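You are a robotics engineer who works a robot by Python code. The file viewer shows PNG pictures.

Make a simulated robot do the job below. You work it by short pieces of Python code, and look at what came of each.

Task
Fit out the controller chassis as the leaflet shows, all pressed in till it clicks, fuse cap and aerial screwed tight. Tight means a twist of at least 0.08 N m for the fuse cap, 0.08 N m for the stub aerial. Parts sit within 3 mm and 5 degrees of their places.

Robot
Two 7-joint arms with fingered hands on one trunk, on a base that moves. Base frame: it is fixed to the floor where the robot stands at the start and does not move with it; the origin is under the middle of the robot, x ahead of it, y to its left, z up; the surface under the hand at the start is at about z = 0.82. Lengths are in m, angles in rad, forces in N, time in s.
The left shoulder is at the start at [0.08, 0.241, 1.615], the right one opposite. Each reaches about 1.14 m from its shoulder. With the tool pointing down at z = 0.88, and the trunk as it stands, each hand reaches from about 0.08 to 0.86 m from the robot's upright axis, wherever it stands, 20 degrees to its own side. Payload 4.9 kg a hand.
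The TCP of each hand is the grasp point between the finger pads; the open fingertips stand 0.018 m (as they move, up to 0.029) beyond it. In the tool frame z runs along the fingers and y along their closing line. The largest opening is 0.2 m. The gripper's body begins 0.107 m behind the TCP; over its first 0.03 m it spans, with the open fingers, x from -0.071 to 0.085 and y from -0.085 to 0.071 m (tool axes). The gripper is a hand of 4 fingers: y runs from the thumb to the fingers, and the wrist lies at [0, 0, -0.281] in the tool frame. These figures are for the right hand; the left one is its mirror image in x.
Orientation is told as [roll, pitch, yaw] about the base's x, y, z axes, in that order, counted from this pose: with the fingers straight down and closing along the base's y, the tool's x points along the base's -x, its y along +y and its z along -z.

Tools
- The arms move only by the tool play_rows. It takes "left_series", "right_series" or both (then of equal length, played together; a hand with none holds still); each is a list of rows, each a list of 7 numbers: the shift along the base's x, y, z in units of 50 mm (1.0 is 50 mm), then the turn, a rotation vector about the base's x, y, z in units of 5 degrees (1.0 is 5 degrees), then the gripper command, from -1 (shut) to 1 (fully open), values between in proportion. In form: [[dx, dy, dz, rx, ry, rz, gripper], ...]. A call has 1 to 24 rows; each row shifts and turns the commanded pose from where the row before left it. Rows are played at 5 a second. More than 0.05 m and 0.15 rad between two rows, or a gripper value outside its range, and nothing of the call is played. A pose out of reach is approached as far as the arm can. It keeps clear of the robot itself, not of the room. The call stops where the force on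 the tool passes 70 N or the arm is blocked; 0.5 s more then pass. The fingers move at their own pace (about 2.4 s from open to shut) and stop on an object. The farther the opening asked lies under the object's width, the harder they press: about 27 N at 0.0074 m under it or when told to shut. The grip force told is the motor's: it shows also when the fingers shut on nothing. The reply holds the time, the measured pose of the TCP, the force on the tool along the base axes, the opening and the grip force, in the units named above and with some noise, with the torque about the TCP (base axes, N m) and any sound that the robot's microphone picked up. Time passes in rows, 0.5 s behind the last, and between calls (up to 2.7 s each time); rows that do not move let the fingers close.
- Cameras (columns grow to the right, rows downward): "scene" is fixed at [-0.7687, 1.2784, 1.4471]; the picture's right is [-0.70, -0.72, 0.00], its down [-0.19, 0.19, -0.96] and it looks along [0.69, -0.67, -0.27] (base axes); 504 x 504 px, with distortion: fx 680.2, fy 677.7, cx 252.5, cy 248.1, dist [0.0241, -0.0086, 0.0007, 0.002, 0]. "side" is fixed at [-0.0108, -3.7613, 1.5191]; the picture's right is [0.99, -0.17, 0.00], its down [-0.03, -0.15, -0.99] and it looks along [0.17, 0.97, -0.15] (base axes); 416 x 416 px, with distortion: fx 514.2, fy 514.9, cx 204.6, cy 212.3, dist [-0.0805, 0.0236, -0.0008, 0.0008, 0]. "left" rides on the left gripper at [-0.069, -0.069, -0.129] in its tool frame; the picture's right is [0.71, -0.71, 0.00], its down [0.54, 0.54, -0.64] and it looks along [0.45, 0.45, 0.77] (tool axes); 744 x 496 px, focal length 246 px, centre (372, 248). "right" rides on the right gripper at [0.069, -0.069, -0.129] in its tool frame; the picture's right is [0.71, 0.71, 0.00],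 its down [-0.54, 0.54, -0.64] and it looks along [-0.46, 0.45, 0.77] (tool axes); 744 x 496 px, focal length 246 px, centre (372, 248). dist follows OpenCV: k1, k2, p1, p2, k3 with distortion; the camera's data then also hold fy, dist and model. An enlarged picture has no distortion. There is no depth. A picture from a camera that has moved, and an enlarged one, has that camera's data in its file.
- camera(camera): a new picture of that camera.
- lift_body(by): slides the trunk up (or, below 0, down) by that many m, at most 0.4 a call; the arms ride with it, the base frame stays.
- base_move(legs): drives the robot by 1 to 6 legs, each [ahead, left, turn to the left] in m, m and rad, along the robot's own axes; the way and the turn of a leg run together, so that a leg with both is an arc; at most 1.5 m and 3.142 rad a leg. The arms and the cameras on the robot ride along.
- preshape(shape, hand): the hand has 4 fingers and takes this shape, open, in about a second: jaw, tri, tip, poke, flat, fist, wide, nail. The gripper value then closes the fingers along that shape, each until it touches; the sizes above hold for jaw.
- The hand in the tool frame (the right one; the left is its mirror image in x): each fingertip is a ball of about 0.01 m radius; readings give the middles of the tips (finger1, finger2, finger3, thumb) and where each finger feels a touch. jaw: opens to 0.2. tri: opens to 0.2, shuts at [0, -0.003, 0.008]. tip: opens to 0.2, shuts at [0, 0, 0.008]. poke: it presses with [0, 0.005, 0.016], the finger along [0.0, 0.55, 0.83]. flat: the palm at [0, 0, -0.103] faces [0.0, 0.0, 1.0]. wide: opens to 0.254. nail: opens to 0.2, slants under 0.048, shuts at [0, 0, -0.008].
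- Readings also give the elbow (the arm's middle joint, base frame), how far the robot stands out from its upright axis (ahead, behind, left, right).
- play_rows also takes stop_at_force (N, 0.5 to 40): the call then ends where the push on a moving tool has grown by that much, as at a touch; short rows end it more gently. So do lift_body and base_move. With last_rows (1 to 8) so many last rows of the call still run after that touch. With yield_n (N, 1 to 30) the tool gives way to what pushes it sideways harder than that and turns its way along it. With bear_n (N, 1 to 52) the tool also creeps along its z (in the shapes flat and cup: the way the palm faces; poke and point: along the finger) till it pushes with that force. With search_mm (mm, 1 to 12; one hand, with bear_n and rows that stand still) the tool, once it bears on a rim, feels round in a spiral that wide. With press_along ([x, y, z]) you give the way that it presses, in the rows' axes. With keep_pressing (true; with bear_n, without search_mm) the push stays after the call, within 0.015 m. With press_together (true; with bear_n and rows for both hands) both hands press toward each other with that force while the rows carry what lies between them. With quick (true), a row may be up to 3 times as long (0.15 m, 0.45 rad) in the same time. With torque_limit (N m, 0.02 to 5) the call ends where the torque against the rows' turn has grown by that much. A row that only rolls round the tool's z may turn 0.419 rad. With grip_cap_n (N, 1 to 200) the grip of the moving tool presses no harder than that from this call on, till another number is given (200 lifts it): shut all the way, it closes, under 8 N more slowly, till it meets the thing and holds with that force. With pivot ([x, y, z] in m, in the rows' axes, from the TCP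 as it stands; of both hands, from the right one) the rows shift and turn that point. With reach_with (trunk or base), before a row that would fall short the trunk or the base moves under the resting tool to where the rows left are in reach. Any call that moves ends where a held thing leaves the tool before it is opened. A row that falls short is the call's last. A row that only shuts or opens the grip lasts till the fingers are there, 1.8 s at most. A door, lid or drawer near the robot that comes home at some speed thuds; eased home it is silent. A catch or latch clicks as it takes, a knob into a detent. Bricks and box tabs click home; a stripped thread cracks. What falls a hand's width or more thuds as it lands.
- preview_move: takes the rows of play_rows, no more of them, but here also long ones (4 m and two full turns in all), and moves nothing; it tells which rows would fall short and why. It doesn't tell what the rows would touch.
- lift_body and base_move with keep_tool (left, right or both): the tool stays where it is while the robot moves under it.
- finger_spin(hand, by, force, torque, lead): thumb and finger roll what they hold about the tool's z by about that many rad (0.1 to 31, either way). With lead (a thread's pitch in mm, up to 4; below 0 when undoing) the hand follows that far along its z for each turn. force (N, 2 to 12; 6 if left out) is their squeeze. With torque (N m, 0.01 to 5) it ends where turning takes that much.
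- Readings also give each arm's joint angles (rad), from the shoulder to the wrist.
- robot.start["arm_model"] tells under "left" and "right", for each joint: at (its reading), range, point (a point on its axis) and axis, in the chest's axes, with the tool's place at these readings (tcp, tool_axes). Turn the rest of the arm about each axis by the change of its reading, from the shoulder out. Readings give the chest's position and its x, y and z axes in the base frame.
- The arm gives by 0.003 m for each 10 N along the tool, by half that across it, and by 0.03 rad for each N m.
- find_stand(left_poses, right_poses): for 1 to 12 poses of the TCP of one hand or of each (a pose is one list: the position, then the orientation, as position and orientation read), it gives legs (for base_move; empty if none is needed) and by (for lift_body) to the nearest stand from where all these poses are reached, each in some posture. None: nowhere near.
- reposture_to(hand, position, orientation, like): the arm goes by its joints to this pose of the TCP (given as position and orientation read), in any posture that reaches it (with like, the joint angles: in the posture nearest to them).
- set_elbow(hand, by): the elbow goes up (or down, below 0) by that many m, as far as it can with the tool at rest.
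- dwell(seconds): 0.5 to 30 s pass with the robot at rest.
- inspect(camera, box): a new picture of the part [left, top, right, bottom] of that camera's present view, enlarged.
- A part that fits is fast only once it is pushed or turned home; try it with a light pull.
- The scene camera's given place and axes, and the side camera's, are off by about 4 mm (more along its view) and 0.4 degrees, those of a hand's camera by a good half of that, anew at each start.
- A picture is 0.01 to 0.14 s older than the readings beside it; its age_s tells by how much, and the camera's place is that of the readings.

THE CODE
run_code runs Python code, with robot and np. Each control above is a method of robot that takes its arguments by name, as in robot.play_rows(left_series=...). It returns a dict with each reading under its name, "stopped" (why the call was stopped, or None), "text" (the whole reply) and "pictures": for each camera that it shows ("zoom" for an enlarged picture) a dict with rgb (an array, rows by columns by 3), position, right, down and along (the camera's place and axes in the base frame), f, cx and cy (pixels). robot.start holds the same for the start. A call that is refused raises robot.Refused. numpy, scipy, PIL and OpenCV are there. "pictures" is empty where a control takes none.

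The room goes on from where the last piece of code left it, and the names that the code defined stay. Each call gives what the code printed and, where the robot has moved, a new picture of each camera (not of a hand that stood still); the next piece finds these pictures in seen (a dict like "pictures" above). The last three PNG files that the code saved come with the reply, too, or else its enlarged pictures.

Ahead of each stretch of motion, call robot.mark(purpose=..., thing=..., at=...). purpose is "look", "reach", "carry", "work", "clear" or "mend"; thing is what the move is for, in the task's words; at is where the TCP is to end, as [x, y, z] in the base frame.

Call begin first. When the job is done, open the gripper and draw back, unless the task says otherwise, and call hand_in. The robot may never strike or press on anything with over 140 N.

Request:
begin()

```text
The code runs in /workdir/runs/start0.
time_s: 0.0
left_position: [0.6702, 0.106, 1.066]
left_orientation: [0.001, 0.002, 0.0]
left_contact_force: [-0.8, -0.6, -0.3]
left_torque: [-0.01, 0.01, -0.01]
left_opening: 0.1999
left_finger_force: 0.2
left_shape: jaw
left_fingertips: [[-0.1096, 0.0001, 0.0083], [0.0005, 0.1101, 0.0079], [0.1089, -0.0003, 0.0085], [-0.0004, -0.1102, 0.0078]]
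left_joint angles: [-0.286, 0.386, 0.08, 1.616, -0.033, -1.997, 1.768]
left_elbow: [0.2787, 0.1852, 1.2155]
right_position: [0.671, -0.4599, 1.0927]
right_orientation: [0.003, 0.001, 0.0]
right_contact_force: [0.5, 0.6, 0.4]
right_torque: [-0.01, 0.0, 0.0]
right_opening: 0.1999
right_finger_force: 0.0
right_shape: jaw
right_fingertips: [[0.1091, 0.0002, 0.0081], [0.0002, 0.1087, 0.0075], [-0.1086, 0.0003, 0.0085], [-0.0005, -0.1105, 0.0082]]
right_joint angles: [0.175, 0.469, 0.248, 1.566, -0.122, -2.018, -2.023]
right_elbow: [0.312, -0.2915, 1.2336]
trunk travel left (down, up): [-0.633, 0.207]
robot x, y, heading: [-0.0001, -0.0002, 0.003]
stands out: [0.791, 0.3, 0.336, 0.58]
chest position: [0.0062, -0.0019, 1.6152]
chest axes: [[1.0, 0.0, -0.0044], [0.0, 1.0, 0.0011], [0.0044, -0.0011, 1.0]]
at 0 s; pictures: scene, right, left, side
```

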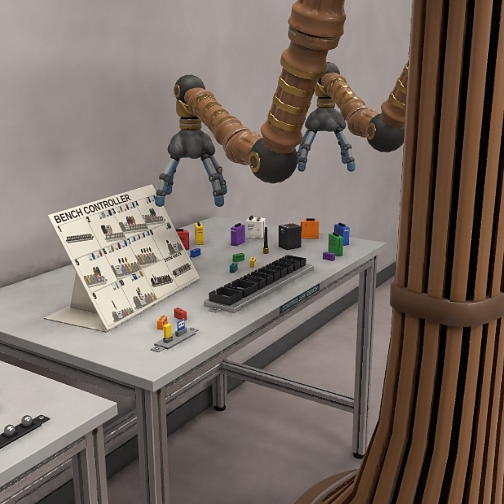

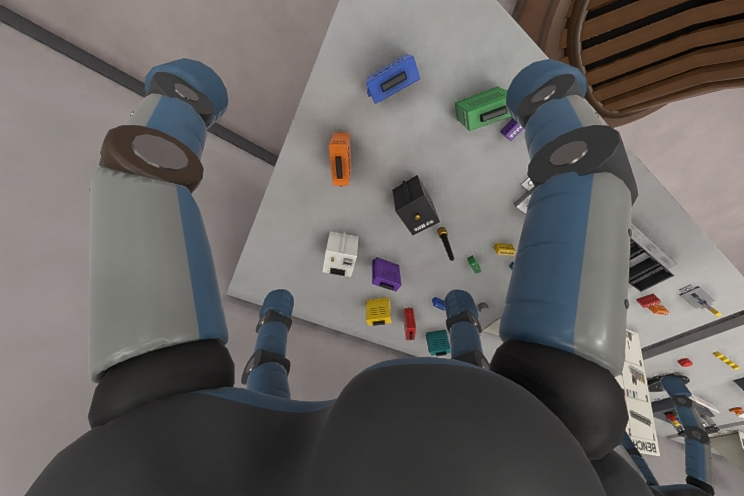

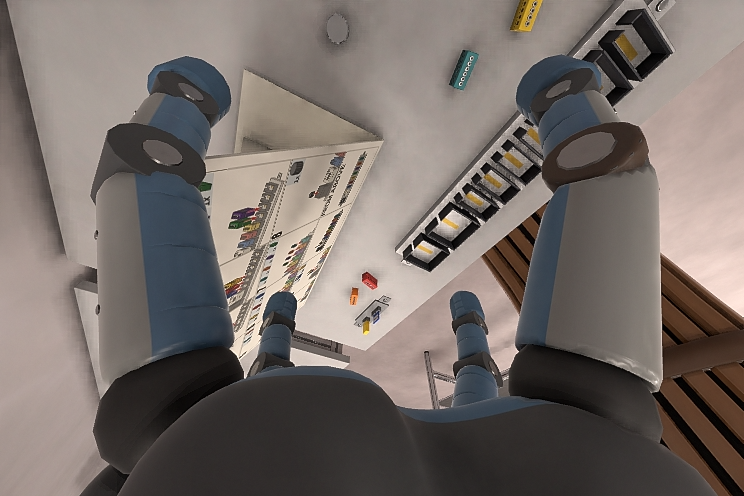

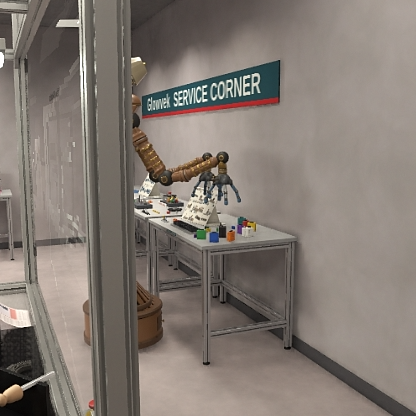

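```python
from PIL import Image
import os
print(robot.start.keys())
def zoom(cam, box, name):
    r = robot.inspect(camera=cam, box=box)
    p = r['pictures']['zoom']
    Image.fromarray(p['rgb']).save(name)
    return p
p=zoom('scene',[45,175,205,335],'a.png')
print(p['rgb'].shape,{k:v for k,v in p.items() if k!='rgb'})
p=zoom('scene',[45,180,125,260],'b.png')
p=zoom('scene',[105,180,185,260],'c.png')
```

```text
dict_keys(['stopped', 'text', 'time_s', 'left_position', 'left_orientation', 'left_contact_force', 'left_torque', 'left_opening', 'left_finger_force', 'left_shape', 'left_fingertips', 'left_joint angles', 'left_elbow', 'right_position', 'right_orientation', 'right_contact_force', 'right_torque', 'right_opening', 'right_finger_force', 'right_shape', 'right_fingertips', 'right_joint angles', 'right_elbow', 'trunk travel left (down, up)', 'robot x, y, heading', 'stands out', 'chest position', 'chest axes', 'pictures', 'arm_model'])
(504, 504, 3) {'position': array([-0.7687,  1.2784,  1.4471]), 'right': array([-0.698 , -0.7161,  0.    ]), 'down': array([-0.1926,  0.1878, -0.9631]), 'along': array([ 0.6897, -0.6723, -0.269 ]), 'f': 2134.7, 'cx': 652.0, 'cy': 230.3, 'age_s': 0.063}
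at 0 s; pictures: a.png, b.png, c.png
```

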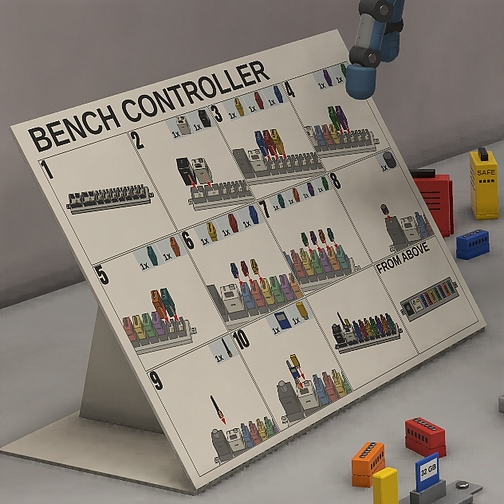

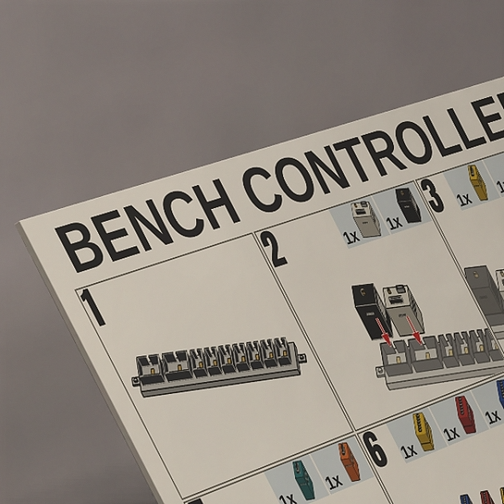

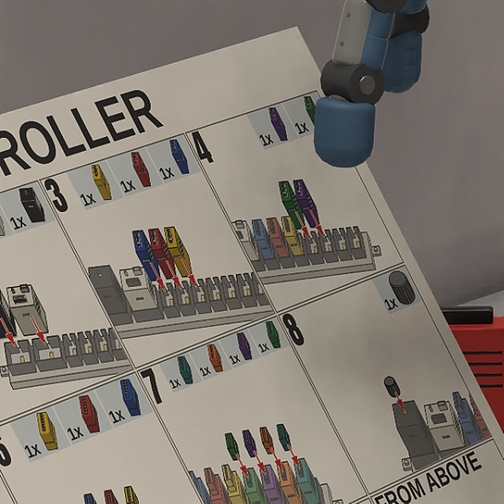

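```python
import cv2
def K(p): return np.array([[p['f'],0,p['cx']],[0,p.get('fy',p['f']),p['cy']],[0,0,1.]])
def Rm(p): return np.array([p['right'],p['down'],p['along']])
def ray(p,u,v):
    if p.get('dist') is not None and np.any(p['dist']):
        x=cv2.undistortPoints(np.array([[[u,v]]],float),K(p),np.array(p['dist'],float))[0,0]
        d=np.array([x[0],x[1],1.])
    else:
        d=np.linalg.inv(K(p))@np.array([u,v,1.])
    d=Rm(p).T@d
    return d/np.linalg.norm(d)
def hit(p,u,v,z):
    d=ray(p,u,v);o=np.array(p['position']);return o+d*(z-o[2])/d[2]
def proj(p,P):
    P=np.atleast_2d(P).astype(float)
    c=(P-np.array(p['position']))@Rm(p).T
    if p.get('dist') is not None and np.any(p['dist']):
        return cv2.projectPoints(c,np.zeros(3),np.zeros(3),K(p),np.array(p['dist'],float))[0][:,0]
    return (c@K(p).T)[:,:2]/c[:,2:3]
def Z(cam,box):
    return robot.inspect(camera=cam, box=[int(b) for b in box])['pictures']['zoom']
def mosaic(cam,box,tile=80,step=70,n=1):
    out=[]
    for y in range(box[1],box[3],step):
        for x in range(box[0],box[2],step):
            for k in range(n): out.append(Z(cam,[x,y,x+tile,y+tile]))
    return out
tiles=mosaic('scene',[42,178,205,335],tile=80,step=45,n=1)
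print(len(tiles))
big=Z('scene',[45,175,205,335])
corn=np.array([[10,124],[337,29],[485,326],[197,490]],float)
W,H=2000,1400
Hm=cv2.getPerspectiveTransform(np.float32([[0,0],[W,0],[W,H],[0,H]]),np.float32(corn))
acc=np.zeros((H,W,3));ws=np.zeros((H,W,1))
for t in tiles:
    M=K(t)@np.linalg.inv(K(big))@Hm
    im=cv2.warpPerspective(t['rgb'].astype(np.float32),M,(W,H),flags=cv2.INTER_CUBIC|cv2.WARP_INVERSE_MAP)
    m=np.zeros(t['rgb'].shape[:2],np.float32);m[5:-5,5:-5]=1
    w=cv2.warpPerspective(m,M,(W,H),flags=cv2.INTER_LINEAR|cv2.WARP_INVERSE_MAP)[...,None]
    acc+=im*w;ws+=w
leaf=np.clip(acc/np.maximum(ws,1e-3)*1.25,0,255).astype(np.uint8)
Image.fromarray(leaf).save('leaf.png')
```

```text
16
at 0 s; pictures: leaf.png
```

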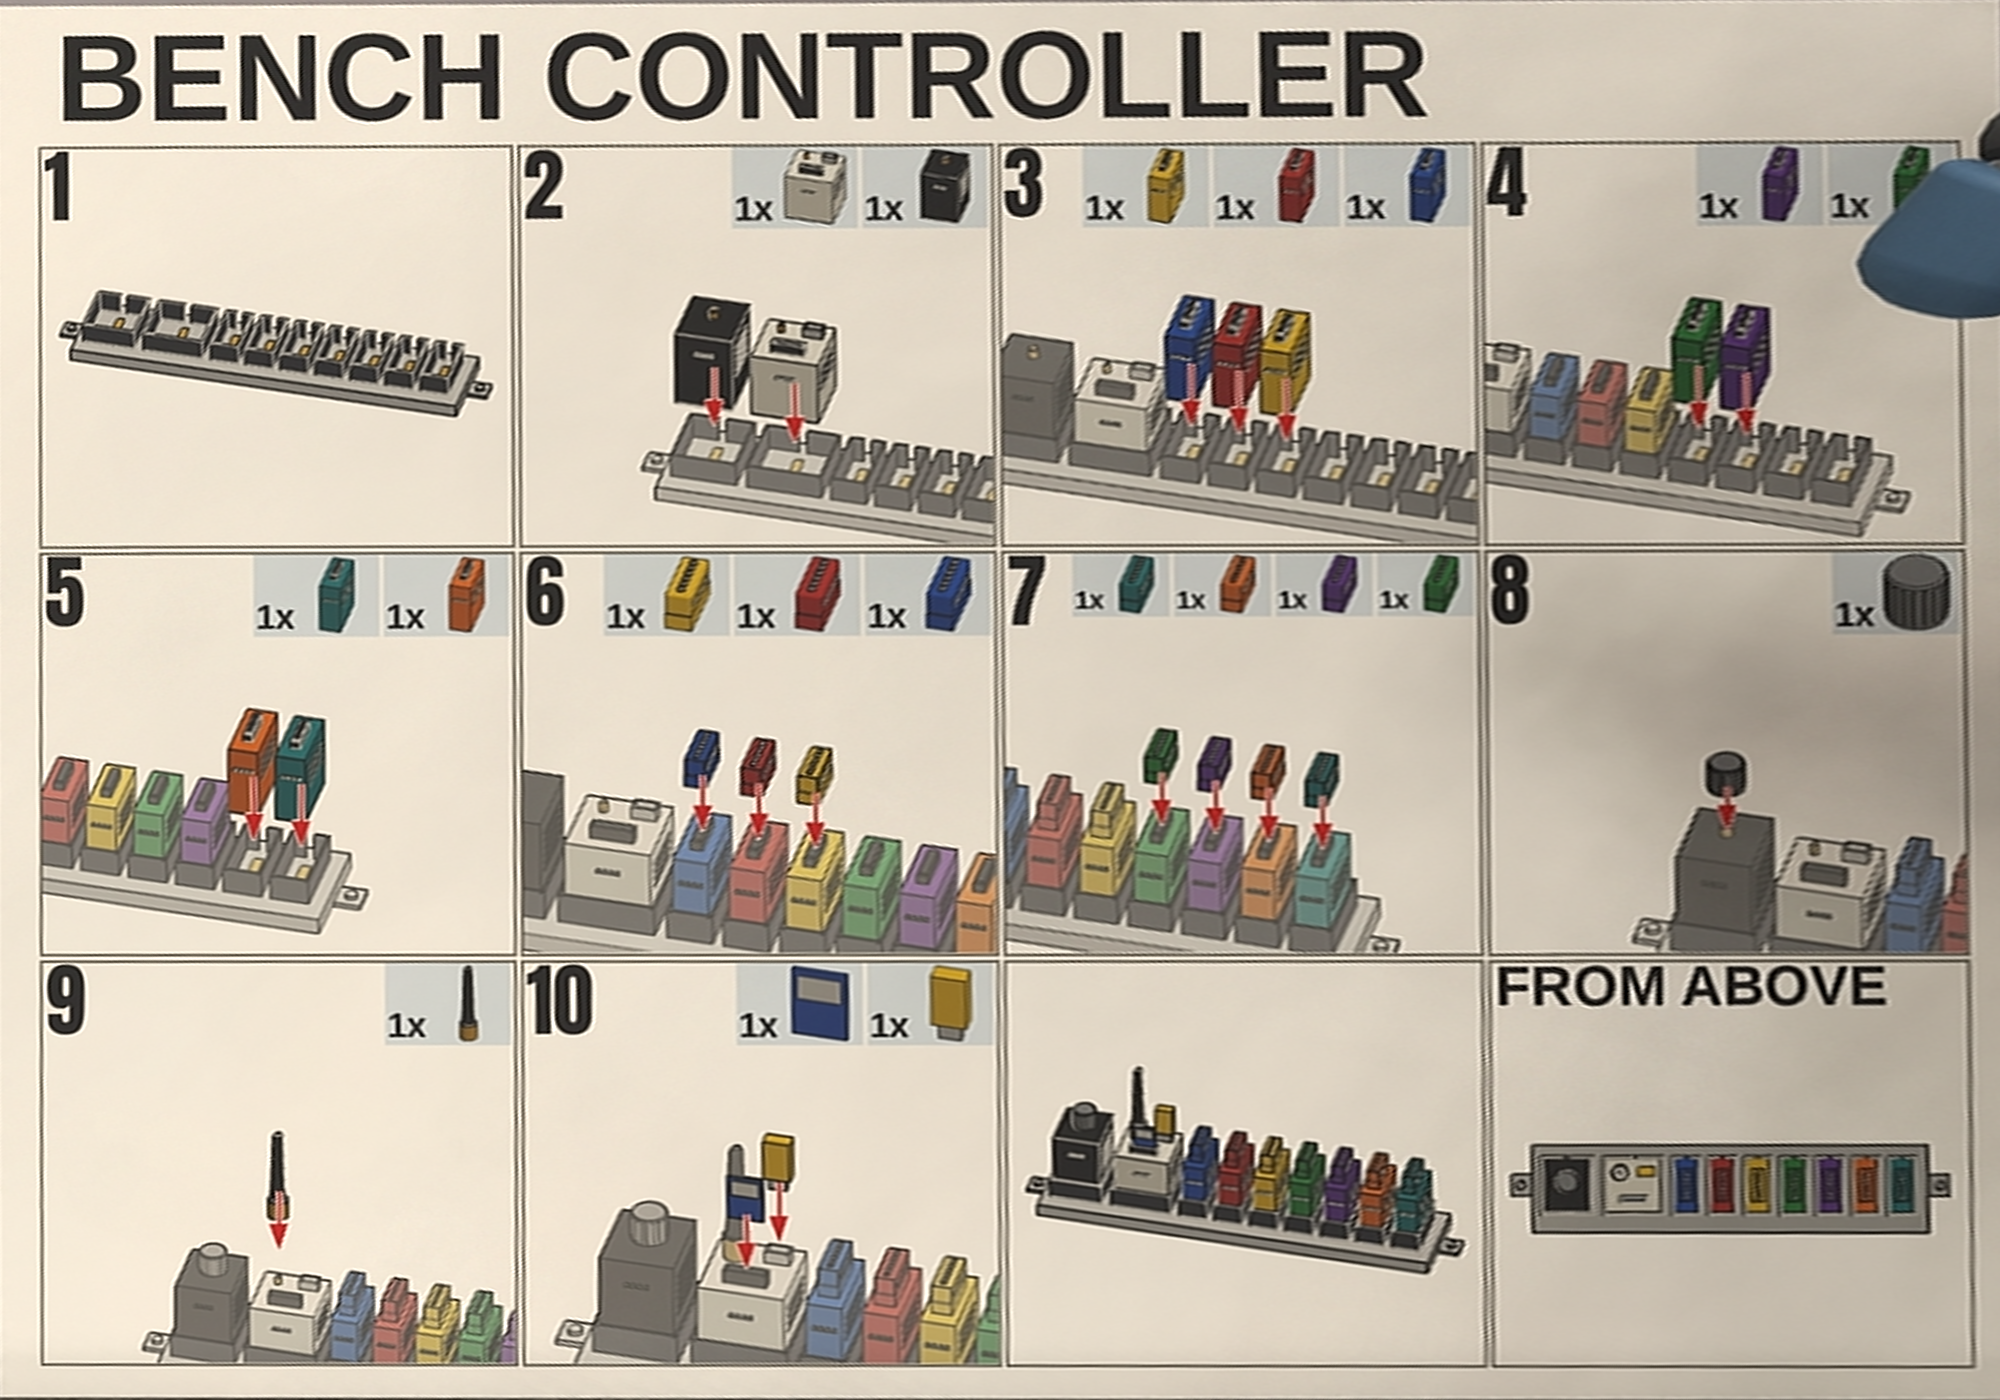

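```python
def stitch(cam,box,scale=6,tile=None,n=1):
    # returns virtual pinhole picture covering box at given scale
    base=Z(cam,box)
    hh,ww=base['rgb'].shape[:2]
    W=int((box[2]-box[0])*scale); s=W/ww; H=int(hh*s)
    v=dict(base); v['f']=base['f']*s; v['cx']=(base['cx']+.5)*s-.5; v['cy']=(base['cy']+.5)*s-.5
    v.pop('fy',None)
    full={'scene':(504,504),'side':(416,416),'left':(744,496),'right':(744,496)}[cam]
    tw,th=int(full[0]/min(scale,6)),int(full[1]/min(scale,6))
    acc=np.zeros((H,W,3));ws=np.zeros((H,W,1))
    nx=max(1,int(np.ceil((box[2]-box[0]-tw)/(tw*.85)))+1);ny=max(1,int(np.ceil((box[3]-box[1]-th)/(th*.85)))+1)
    for y in np.linspace(box[1],max(box[1],box[3]-th),ny):
        for x in np.linspace(box[0],max(box[0],box[2]-tw),nx):
          for k in range(n):
            x0=min(int(x),full[0]-tw);y0=min(int(y),full[1]-th)
            t=Z(cam,[x0,y0,x0+tw,y0+th])
            M=K(t)@Rm(t)@Rm(v).T@np.linalg.inv(K(v))
            im=cv2.warpPerspective(t['rgb'].astype(np.float32),M,(W,H),flags=cv2.INTER_CUBIC|cv2.WARP_INVERSE_MAP)
            m=np.zeros(t['rgb'].shape[:2],np.float32);m[2:-2,2:-2]=1
            w=cv2.warpPerspective(m,M,(W,H),flags=cv2.INTER_LINEAR|cv2.WARP_INVERSE_MAP)[...,None]
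            acc+=im*w;ws+=w
    v['rgb']=np.clip(acc/np.maximum(ws,1e-3),0,255).astype(np.uint8)
    return v
def save(p,name,gain=1.0,gamma=1.0):
    a=p['rgb'] if isinstance(p,dict) else p
    a=np.clip(255*(a/255.)**gamma*gain,0,255).astype(np.uint8)
    Image.fromarray(a).save(name)
S1=stitch('scene',[165,200,365,320],8)
save(S1,'a.png',1.1,.85)
S2=stitch('scene',[135,280,235,360],8)
save(S2,'b.png',1.1,.85)
R1=stitch('right',[300,30,570,370],5)
save(R1,'c.png',1.1,.85)
print(S1['rgb'].shape,R1['rgb'].shape)
```

```text
(1600, 1600, 3) (900, 1350, 3)
at 0 s; pictures: a.png, b.png, c.png
```

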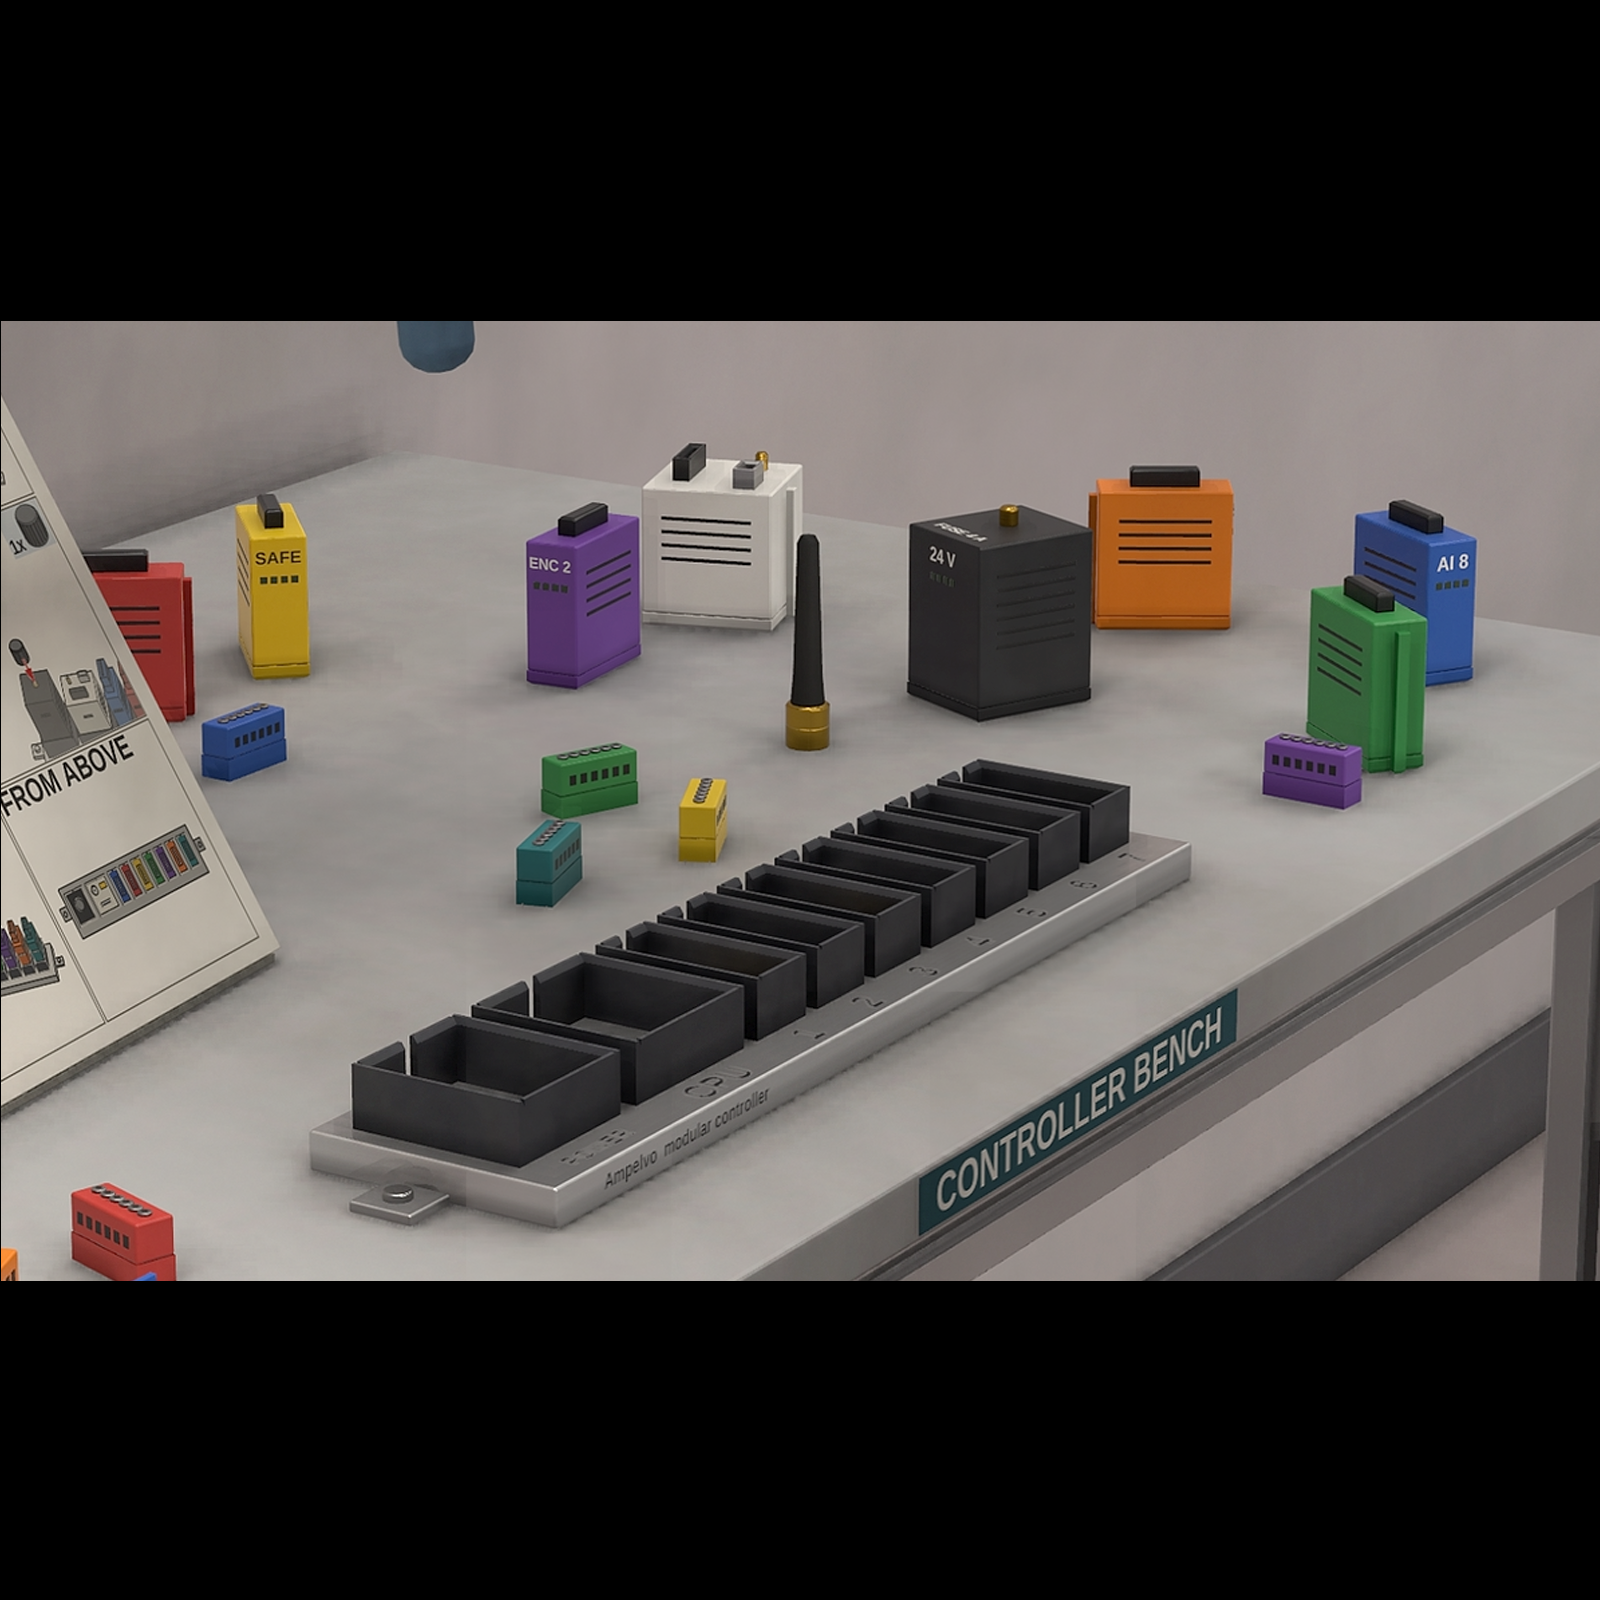

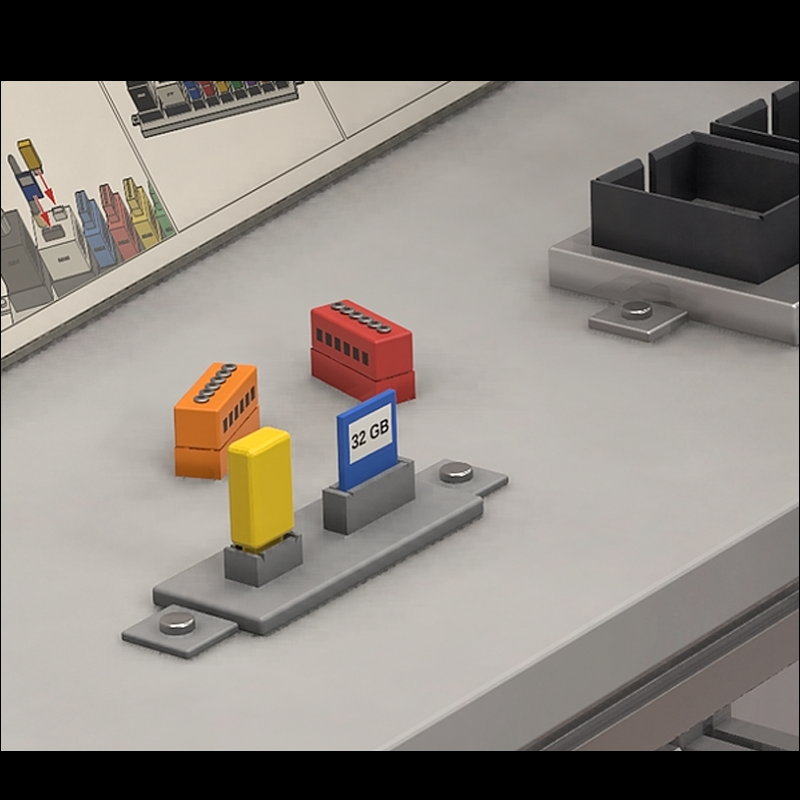

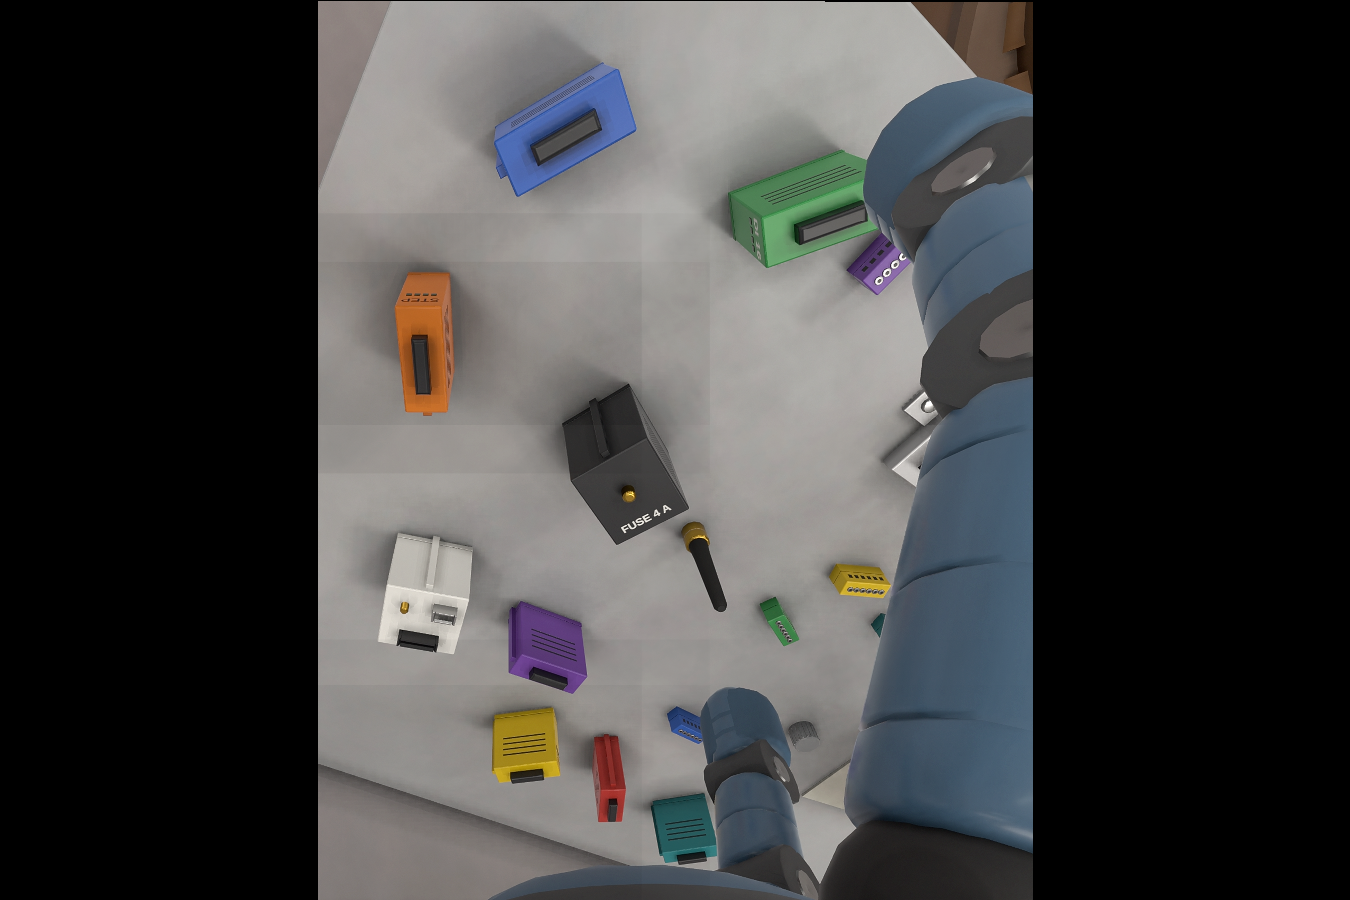

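```python
FULL={'scene':(504,504),'side':(416,416),'left':(744,496),'right':(744,496)}
def stitch(cam,box,scale=6,n=1):
    base=robot.camera(camera=cam)['pictures'][cam]
    full=FULL[cam]
    W=int((box[2]-box[0])*scale); H=int((box[3]-box[1])*scale)
    v={k:base[k] for k in ['position','right','down','along']}
    v['f']=base['f']*scale; v['cx']=(base['cx']-box[0]+.5)*scale-.5; v['cy']=(base['cy']-box[1]+.5)*scale-.5
    tw,th=int(full[0]/min(scale,6)),int(full[1]/min(scale,6))
    acc=np.zeros((H,W,3));ws=np.zeros((H,W,1))
    nx=max(1,int(np.ceil((box[2]-box[0]+2-tw)/(tw*.85)))+1);ny=max(1,int(np.ceil((box[3]-box[1]+2-th)/(th*.85)))+1)
    for y in np.linspace(box[1]-1,max(box[1]-1,box[3]+1-th),ny):
        for x in np.linspace(box[0]-1,max(box[0]-1,box[2]+1-tw),nx):
          for k in range(n):
            x0=max(0,min(int(round(x)),full[0]-tw));y0=max(0,min(int(round(y)),full[1]-th))
            t=Z(cam,[x0,y0,x0+tw,y0+th])
            M=K(t)@np.linalg.inv(K(v))
            im=cv2.warpPerspective(t['rgb'].astype(np.float32),M,(W,H),flags=cv2.INTER_CUBIC|cv2.WARP_INVERSE_MAP)
            m=np.zeros(t['rgb'].shape[:2],np.float32);m[2:-2,2:-2]=1
            w=cv2.warpPerspective(m,M,(W,H),flags=cv2.INTER_LINEAR|cv2.WARP_INVERSE_MAP)[...,None]
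            acc+=im*w;ws+=w
    v['rgb']=np.clip(acc/np.maximum(ws,1e-3),0,255).astype(np.uint8)
    return v
L1=stitch('left',[300,0,700,350],4)
save(L1,'a.png',1.1,.85)
Image.fromarray(leaf[550:960,520:1490]).resize((1940,820),Image.LANCZOS).save('b.png')
Image.fromarray(leaf[960:1370,520:1990]).resize((2205,615),Image.LANCZOS).save('c.png')
import json
print(robot.start['arm_model'])
```

```text
{'left': {'at': [-0.28606, 0.38624, 0.08029, 1.61583, -0.03386, -1.99735, 1.76837], 'range': [[-1.8675, 1.8675], [-1.15192, 2.16421], [-2.56563, 2.56563], [0.03491, 2.56563], [-2.86234, 2.86234], [-2.00713, 2.00713], [-3.00197, 3.00197]], 'point': [[0.0724, 0.2428, 0.1105], [0.0729, 0.2427, 0.0002], [0.1219, 0.2283, -0.1238], [0.2739, 0.1871, -0.3976], [0.4082, 0.1588, -0.3795], [0.6578, 0.1088, -0.2614], [0.6584, 0.1087, -0.3314]], 'axis': [[-0.0044, 0.0011, 1.0], [-0.2821, -0.9594, -0.0002], [-0.3654, 0.1073, 0.9246], [-0.2102, -0.9772, 0.0303], [-0.8894, 0.1782, -0.4209], [-0.1963, -0.9805, -0.0004], [-0.0078, 0.0012, 1.0]], 'slides': [False, False, False, False, False, False, False], 'tcp': [0.66, 0.1084, -0.5421], 'tool_axes': [[-1.0, 0.0, -0.0078], [0.0, 1.0, -0.0012], [0.0078, -0.0012, -1.0]]}, 'right': {'at': [0.17541, 0.46984, 0.24853, 1.56608, -0.12235, -2.01743, -2.02196], 'range': [[-1.8675, 1.8675], [-1.15192, 2.16421], [-2.56563, 2.56563], [0.03491, 2.56563], [-2.86234, 2.86234], [-2.00713, 2.00713], [-3.00197, 3.00197]], 'point': [[0.0724, -0.2391, 0.111], [0.0729, -0.2392, 0.0007], [0.1332, -0.2499, -0.1186], [0.3074, -0.2912, -0.3788], [0.4326, -0.3463, -0.3577], [0.6595, -0.4566, -0.2346], [0.66, -0.4567, -0.3046]], 'axis': [[0.0044, -0.0011, -1.0], [-0.1745, -0.9847, 0.0003], [0.4497, -0.0799, -0.8896], [-0.3846, -0.9163, -0.1121], [0.8083, -0.3929, 0.4386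], [-0.4361, -0.8999, -0.0024], [0.0078, -0.0011, -1.0]], 'slides': [False, False, False, False, False, False, False], 'tcp': [0.6617, -0.4569, -0.5153], 'tool_axes': [[-1.0, 0.0001, -0.0078], [0.0001, 1.0, -0.0011], [0.0078, -0.0011, -1.0]]}}
at 0 s; pictures: a.png, b.png
```

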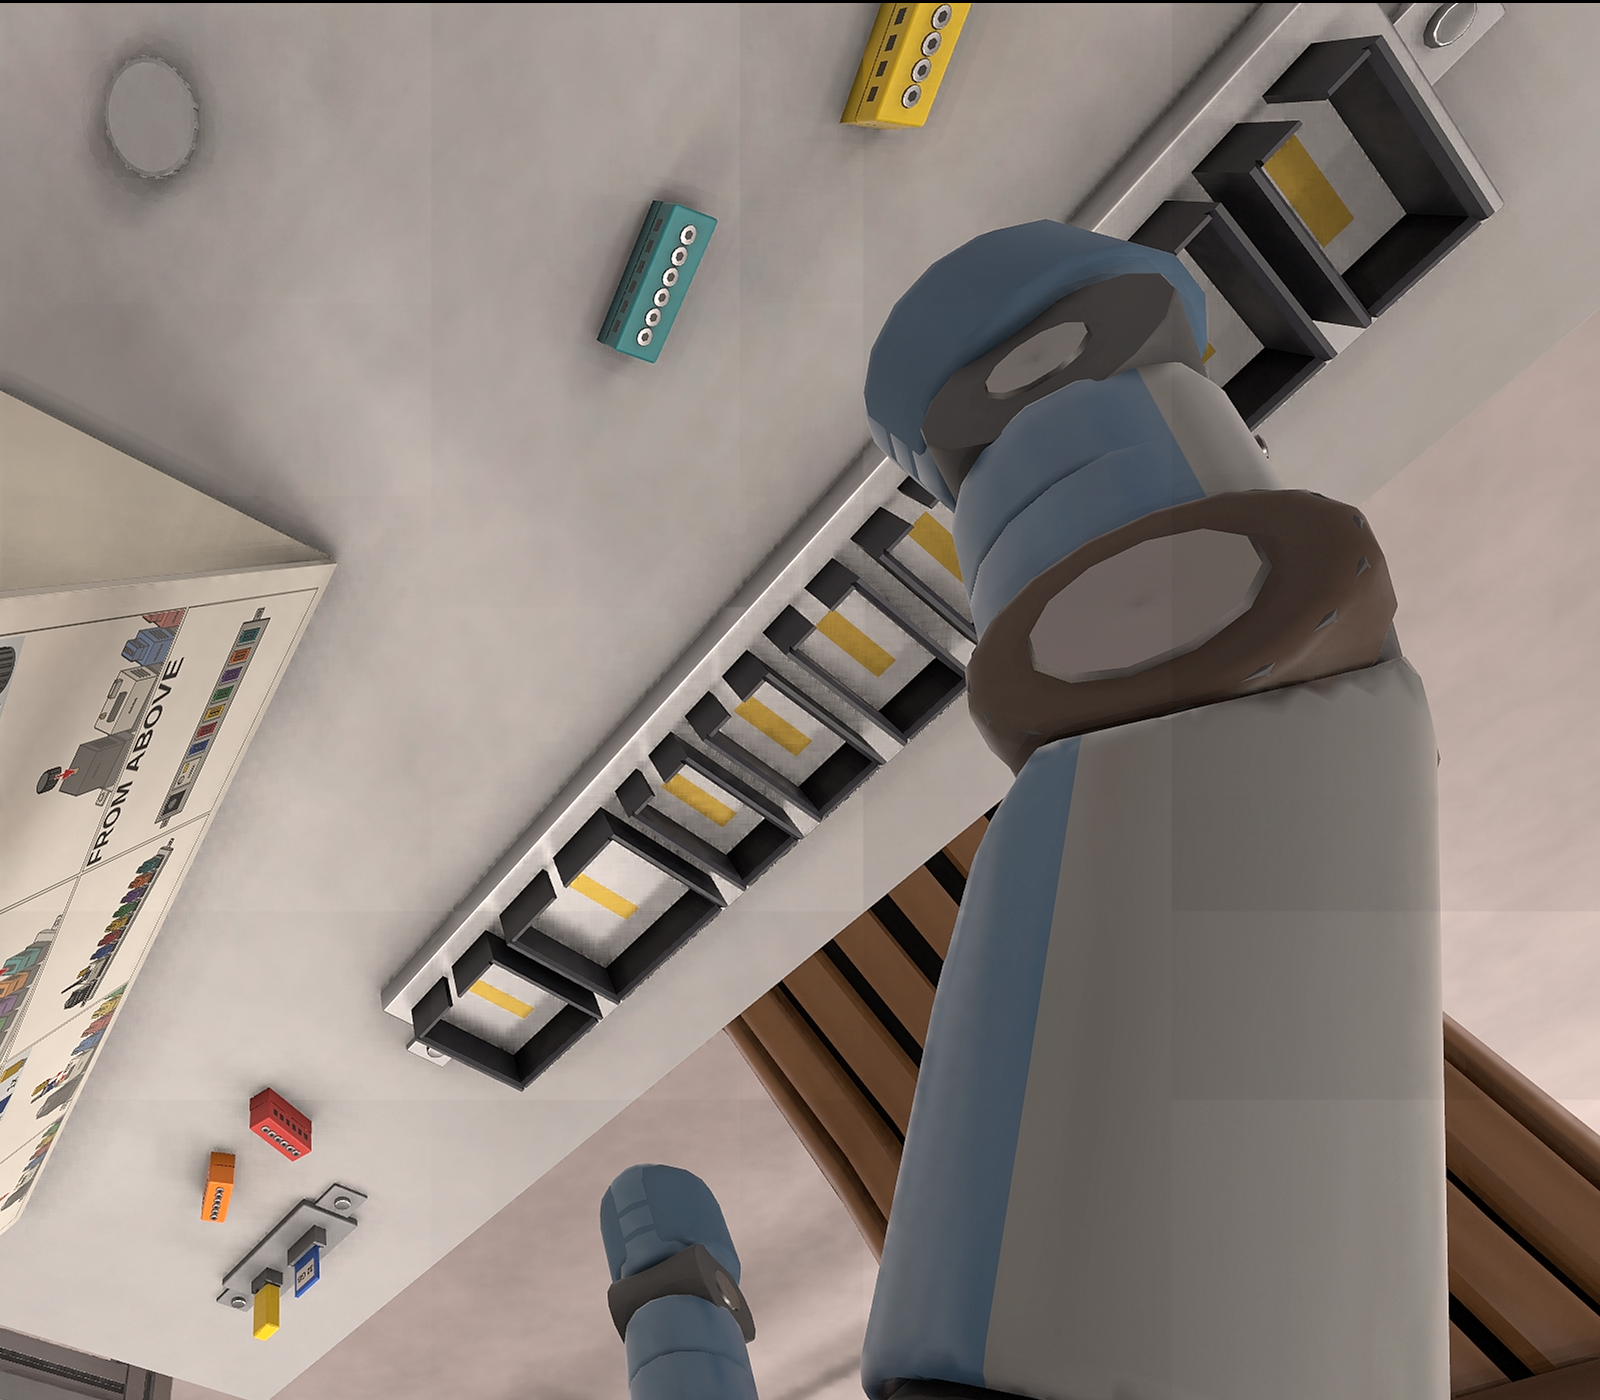

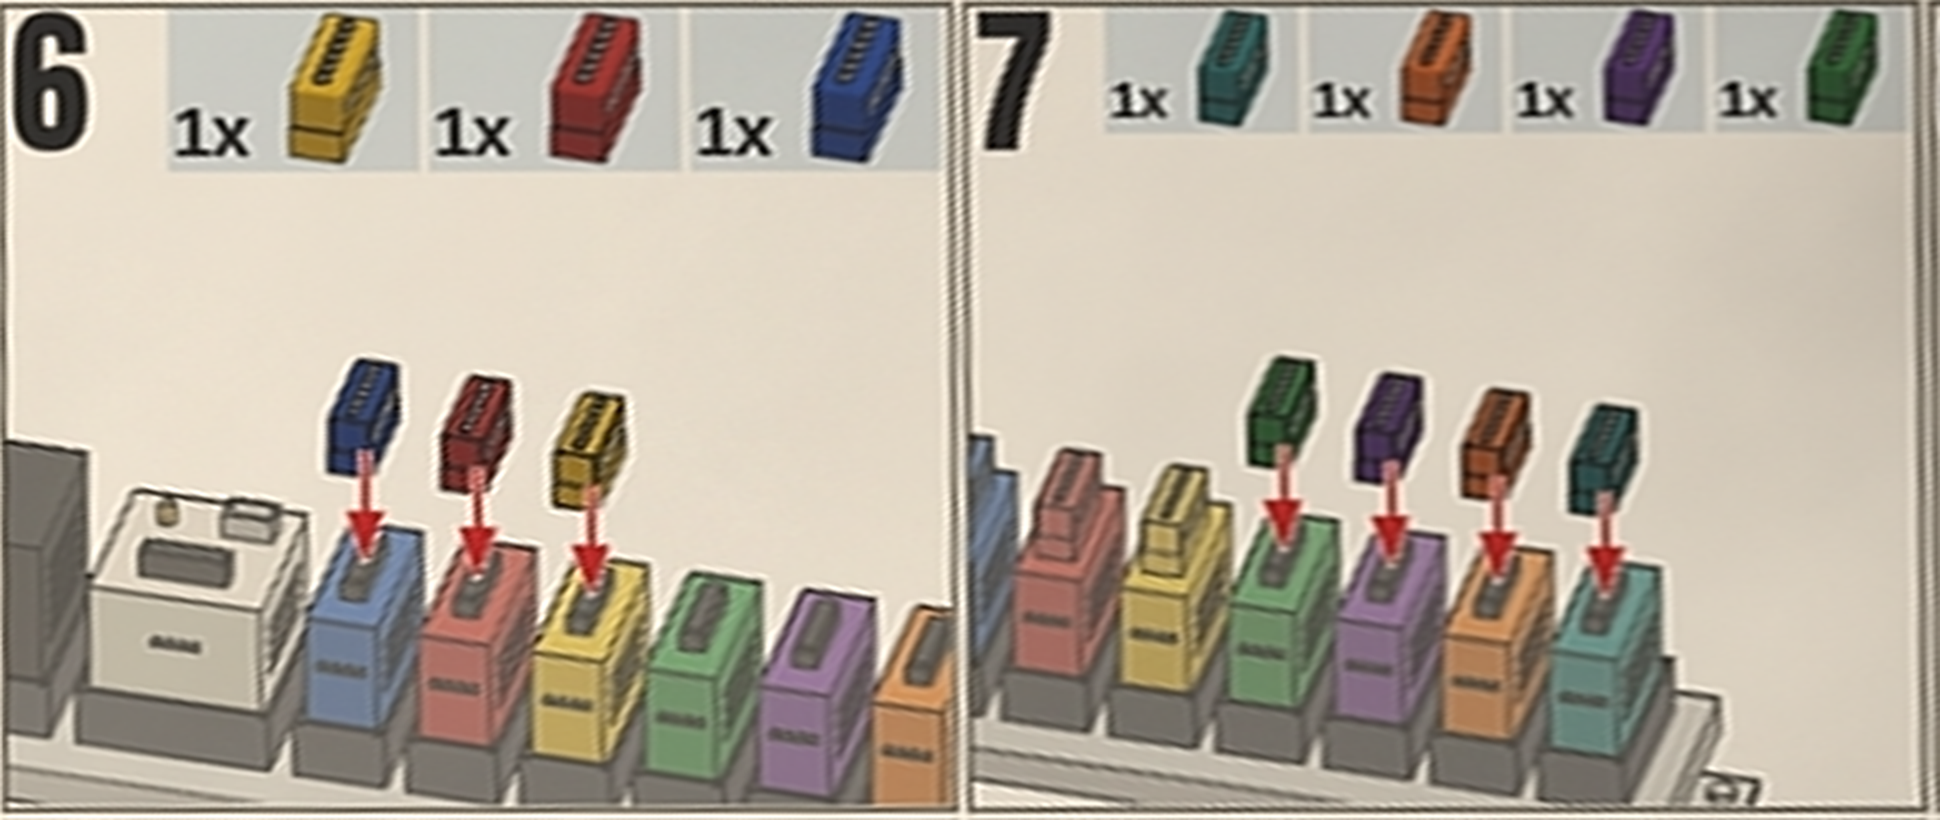

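```python
def tri(obs):
    A=np.zeros((3,3));b=np.zeros(3)
    for p,u,v in obs:
        d=ray(p,u,v);o=np.array(p['position']);M=np.eye(3)-np.outer(d,d);A+=M;b+=M@o
    X=np.linalg.solve(A,b)
    e=[np.linalg.norm(np.cross(X-np.array(p['position']),ray(p,u,v))) for p,u,v in obs]
    return X.round(4),np.round(e,4)
np.set_printoptions(suppress=True,precision=4,linewidth=160)
print('black top corners')
print(tri([(S1,909,522),(R1,617,544)]),tri([(S1,979,545),(R1,689,508)]),tri([(S1,1092,527),(R1,647,439)]))
print('stud',tri([(S1,1009,508),(R1,629,496)]))
print('aerial tip',tri([(S1,808,537),(R1,721,607)]))
print('white stud',tri([(S1,761,454),(R1,404,609)]))
print('black bottom',tri([(S1,1091,698),(R1,629,385)]))
print('chassis screw',tri([(S1,398,1191),(L1,433,1052)]))
print('plate corner',tri([(S1,311,1131),(L1,384,1012)]))
print('holder screws',tri([(S2,177,622),(L1,239,1303)]),tri([(S2,456,470),(L1,342,1204)]))
print('bay0 corners',tri([(S1,352,1064),(L1,414,1034)]),tri([(S1,522,1102),(L1,522,1090)]),tri([(S1,620,1050),(L1,600,1019)]))
print('bay7 corners',tri([(S1,1130,785),(L1,1489,218)]),tri([(S1,980,759),(L1,1377,36)]),tri([(S1,1092,806),(L1,1370,326)]))
print('right screw',tri([(R1,928,406),(L1,1451,22)]))
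R1=stitch('right',[310,40,540,370],5)
save(R1,'a.png',1.1,.85)
```

```text
black top corners
(array([ 0.7304, -0.3111,  0.9112]), array([0.0077, 0.0077])) (array([ 0.6838, -0.3031,  0.9119]), array([0.0072, 0.0072])) (array([ 0.6726, -0.3577,  0.9133]), array([0.0057, 0.0057]))
stud (array([ 0.7007, -0.3387,  0.9187]), array([0.0067, 0.0067]))
aerial tip (array([ 0.7112, -0.2318,  0.9214]), array([0.0077, 0.0077]))
white stud (array([ 0.8699, -0.3646,  0.9062]), array([0.0095, 0.0095]))
black bottom (array([ 0.672 , -0.3571,  0.8415]), array([0.0045, 0.0045]))
chassis screw (array([0.4491, 0.2253, 0.8398]), array([0.0006, 0.0006]))
plate corner (array([0.4928, 0.2219, 0.8477]), array([0.0009, 0.0009]))
holder screws (array([0.3616, 0.4651, 0.8348]), array([0.0025, 0.0025])) (array([0.3908, 0.3441, 0.8366]), array([0.0013, 0.0013]))
bay0 corners (array([0.4876, 0.2095, 0.8686]), array([0.0002, 0.0002])) (array([0.4232, 0.196 , 0.8687]), array([0.0007, 0.0007])) (array([0.4354, 0.1434, 0.8697]), array([0.0017, 0.0017]))
bay7 corners (array([ 0.5075, -0.1814,  0.8727]), array([0.0057, 0.0057])) (array([ 0.5701, -0.1672,  0.8731]), array([0.0054, 0.0054])) (array([ 0.5014, -0.1541,  0.8722]), array([0.005, 0.005]))
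right screw (array([ 0.5412, -0.2045,  0.8269]), array([0.0013, 0.0013]))
at 0 s; pictures: a.png
```

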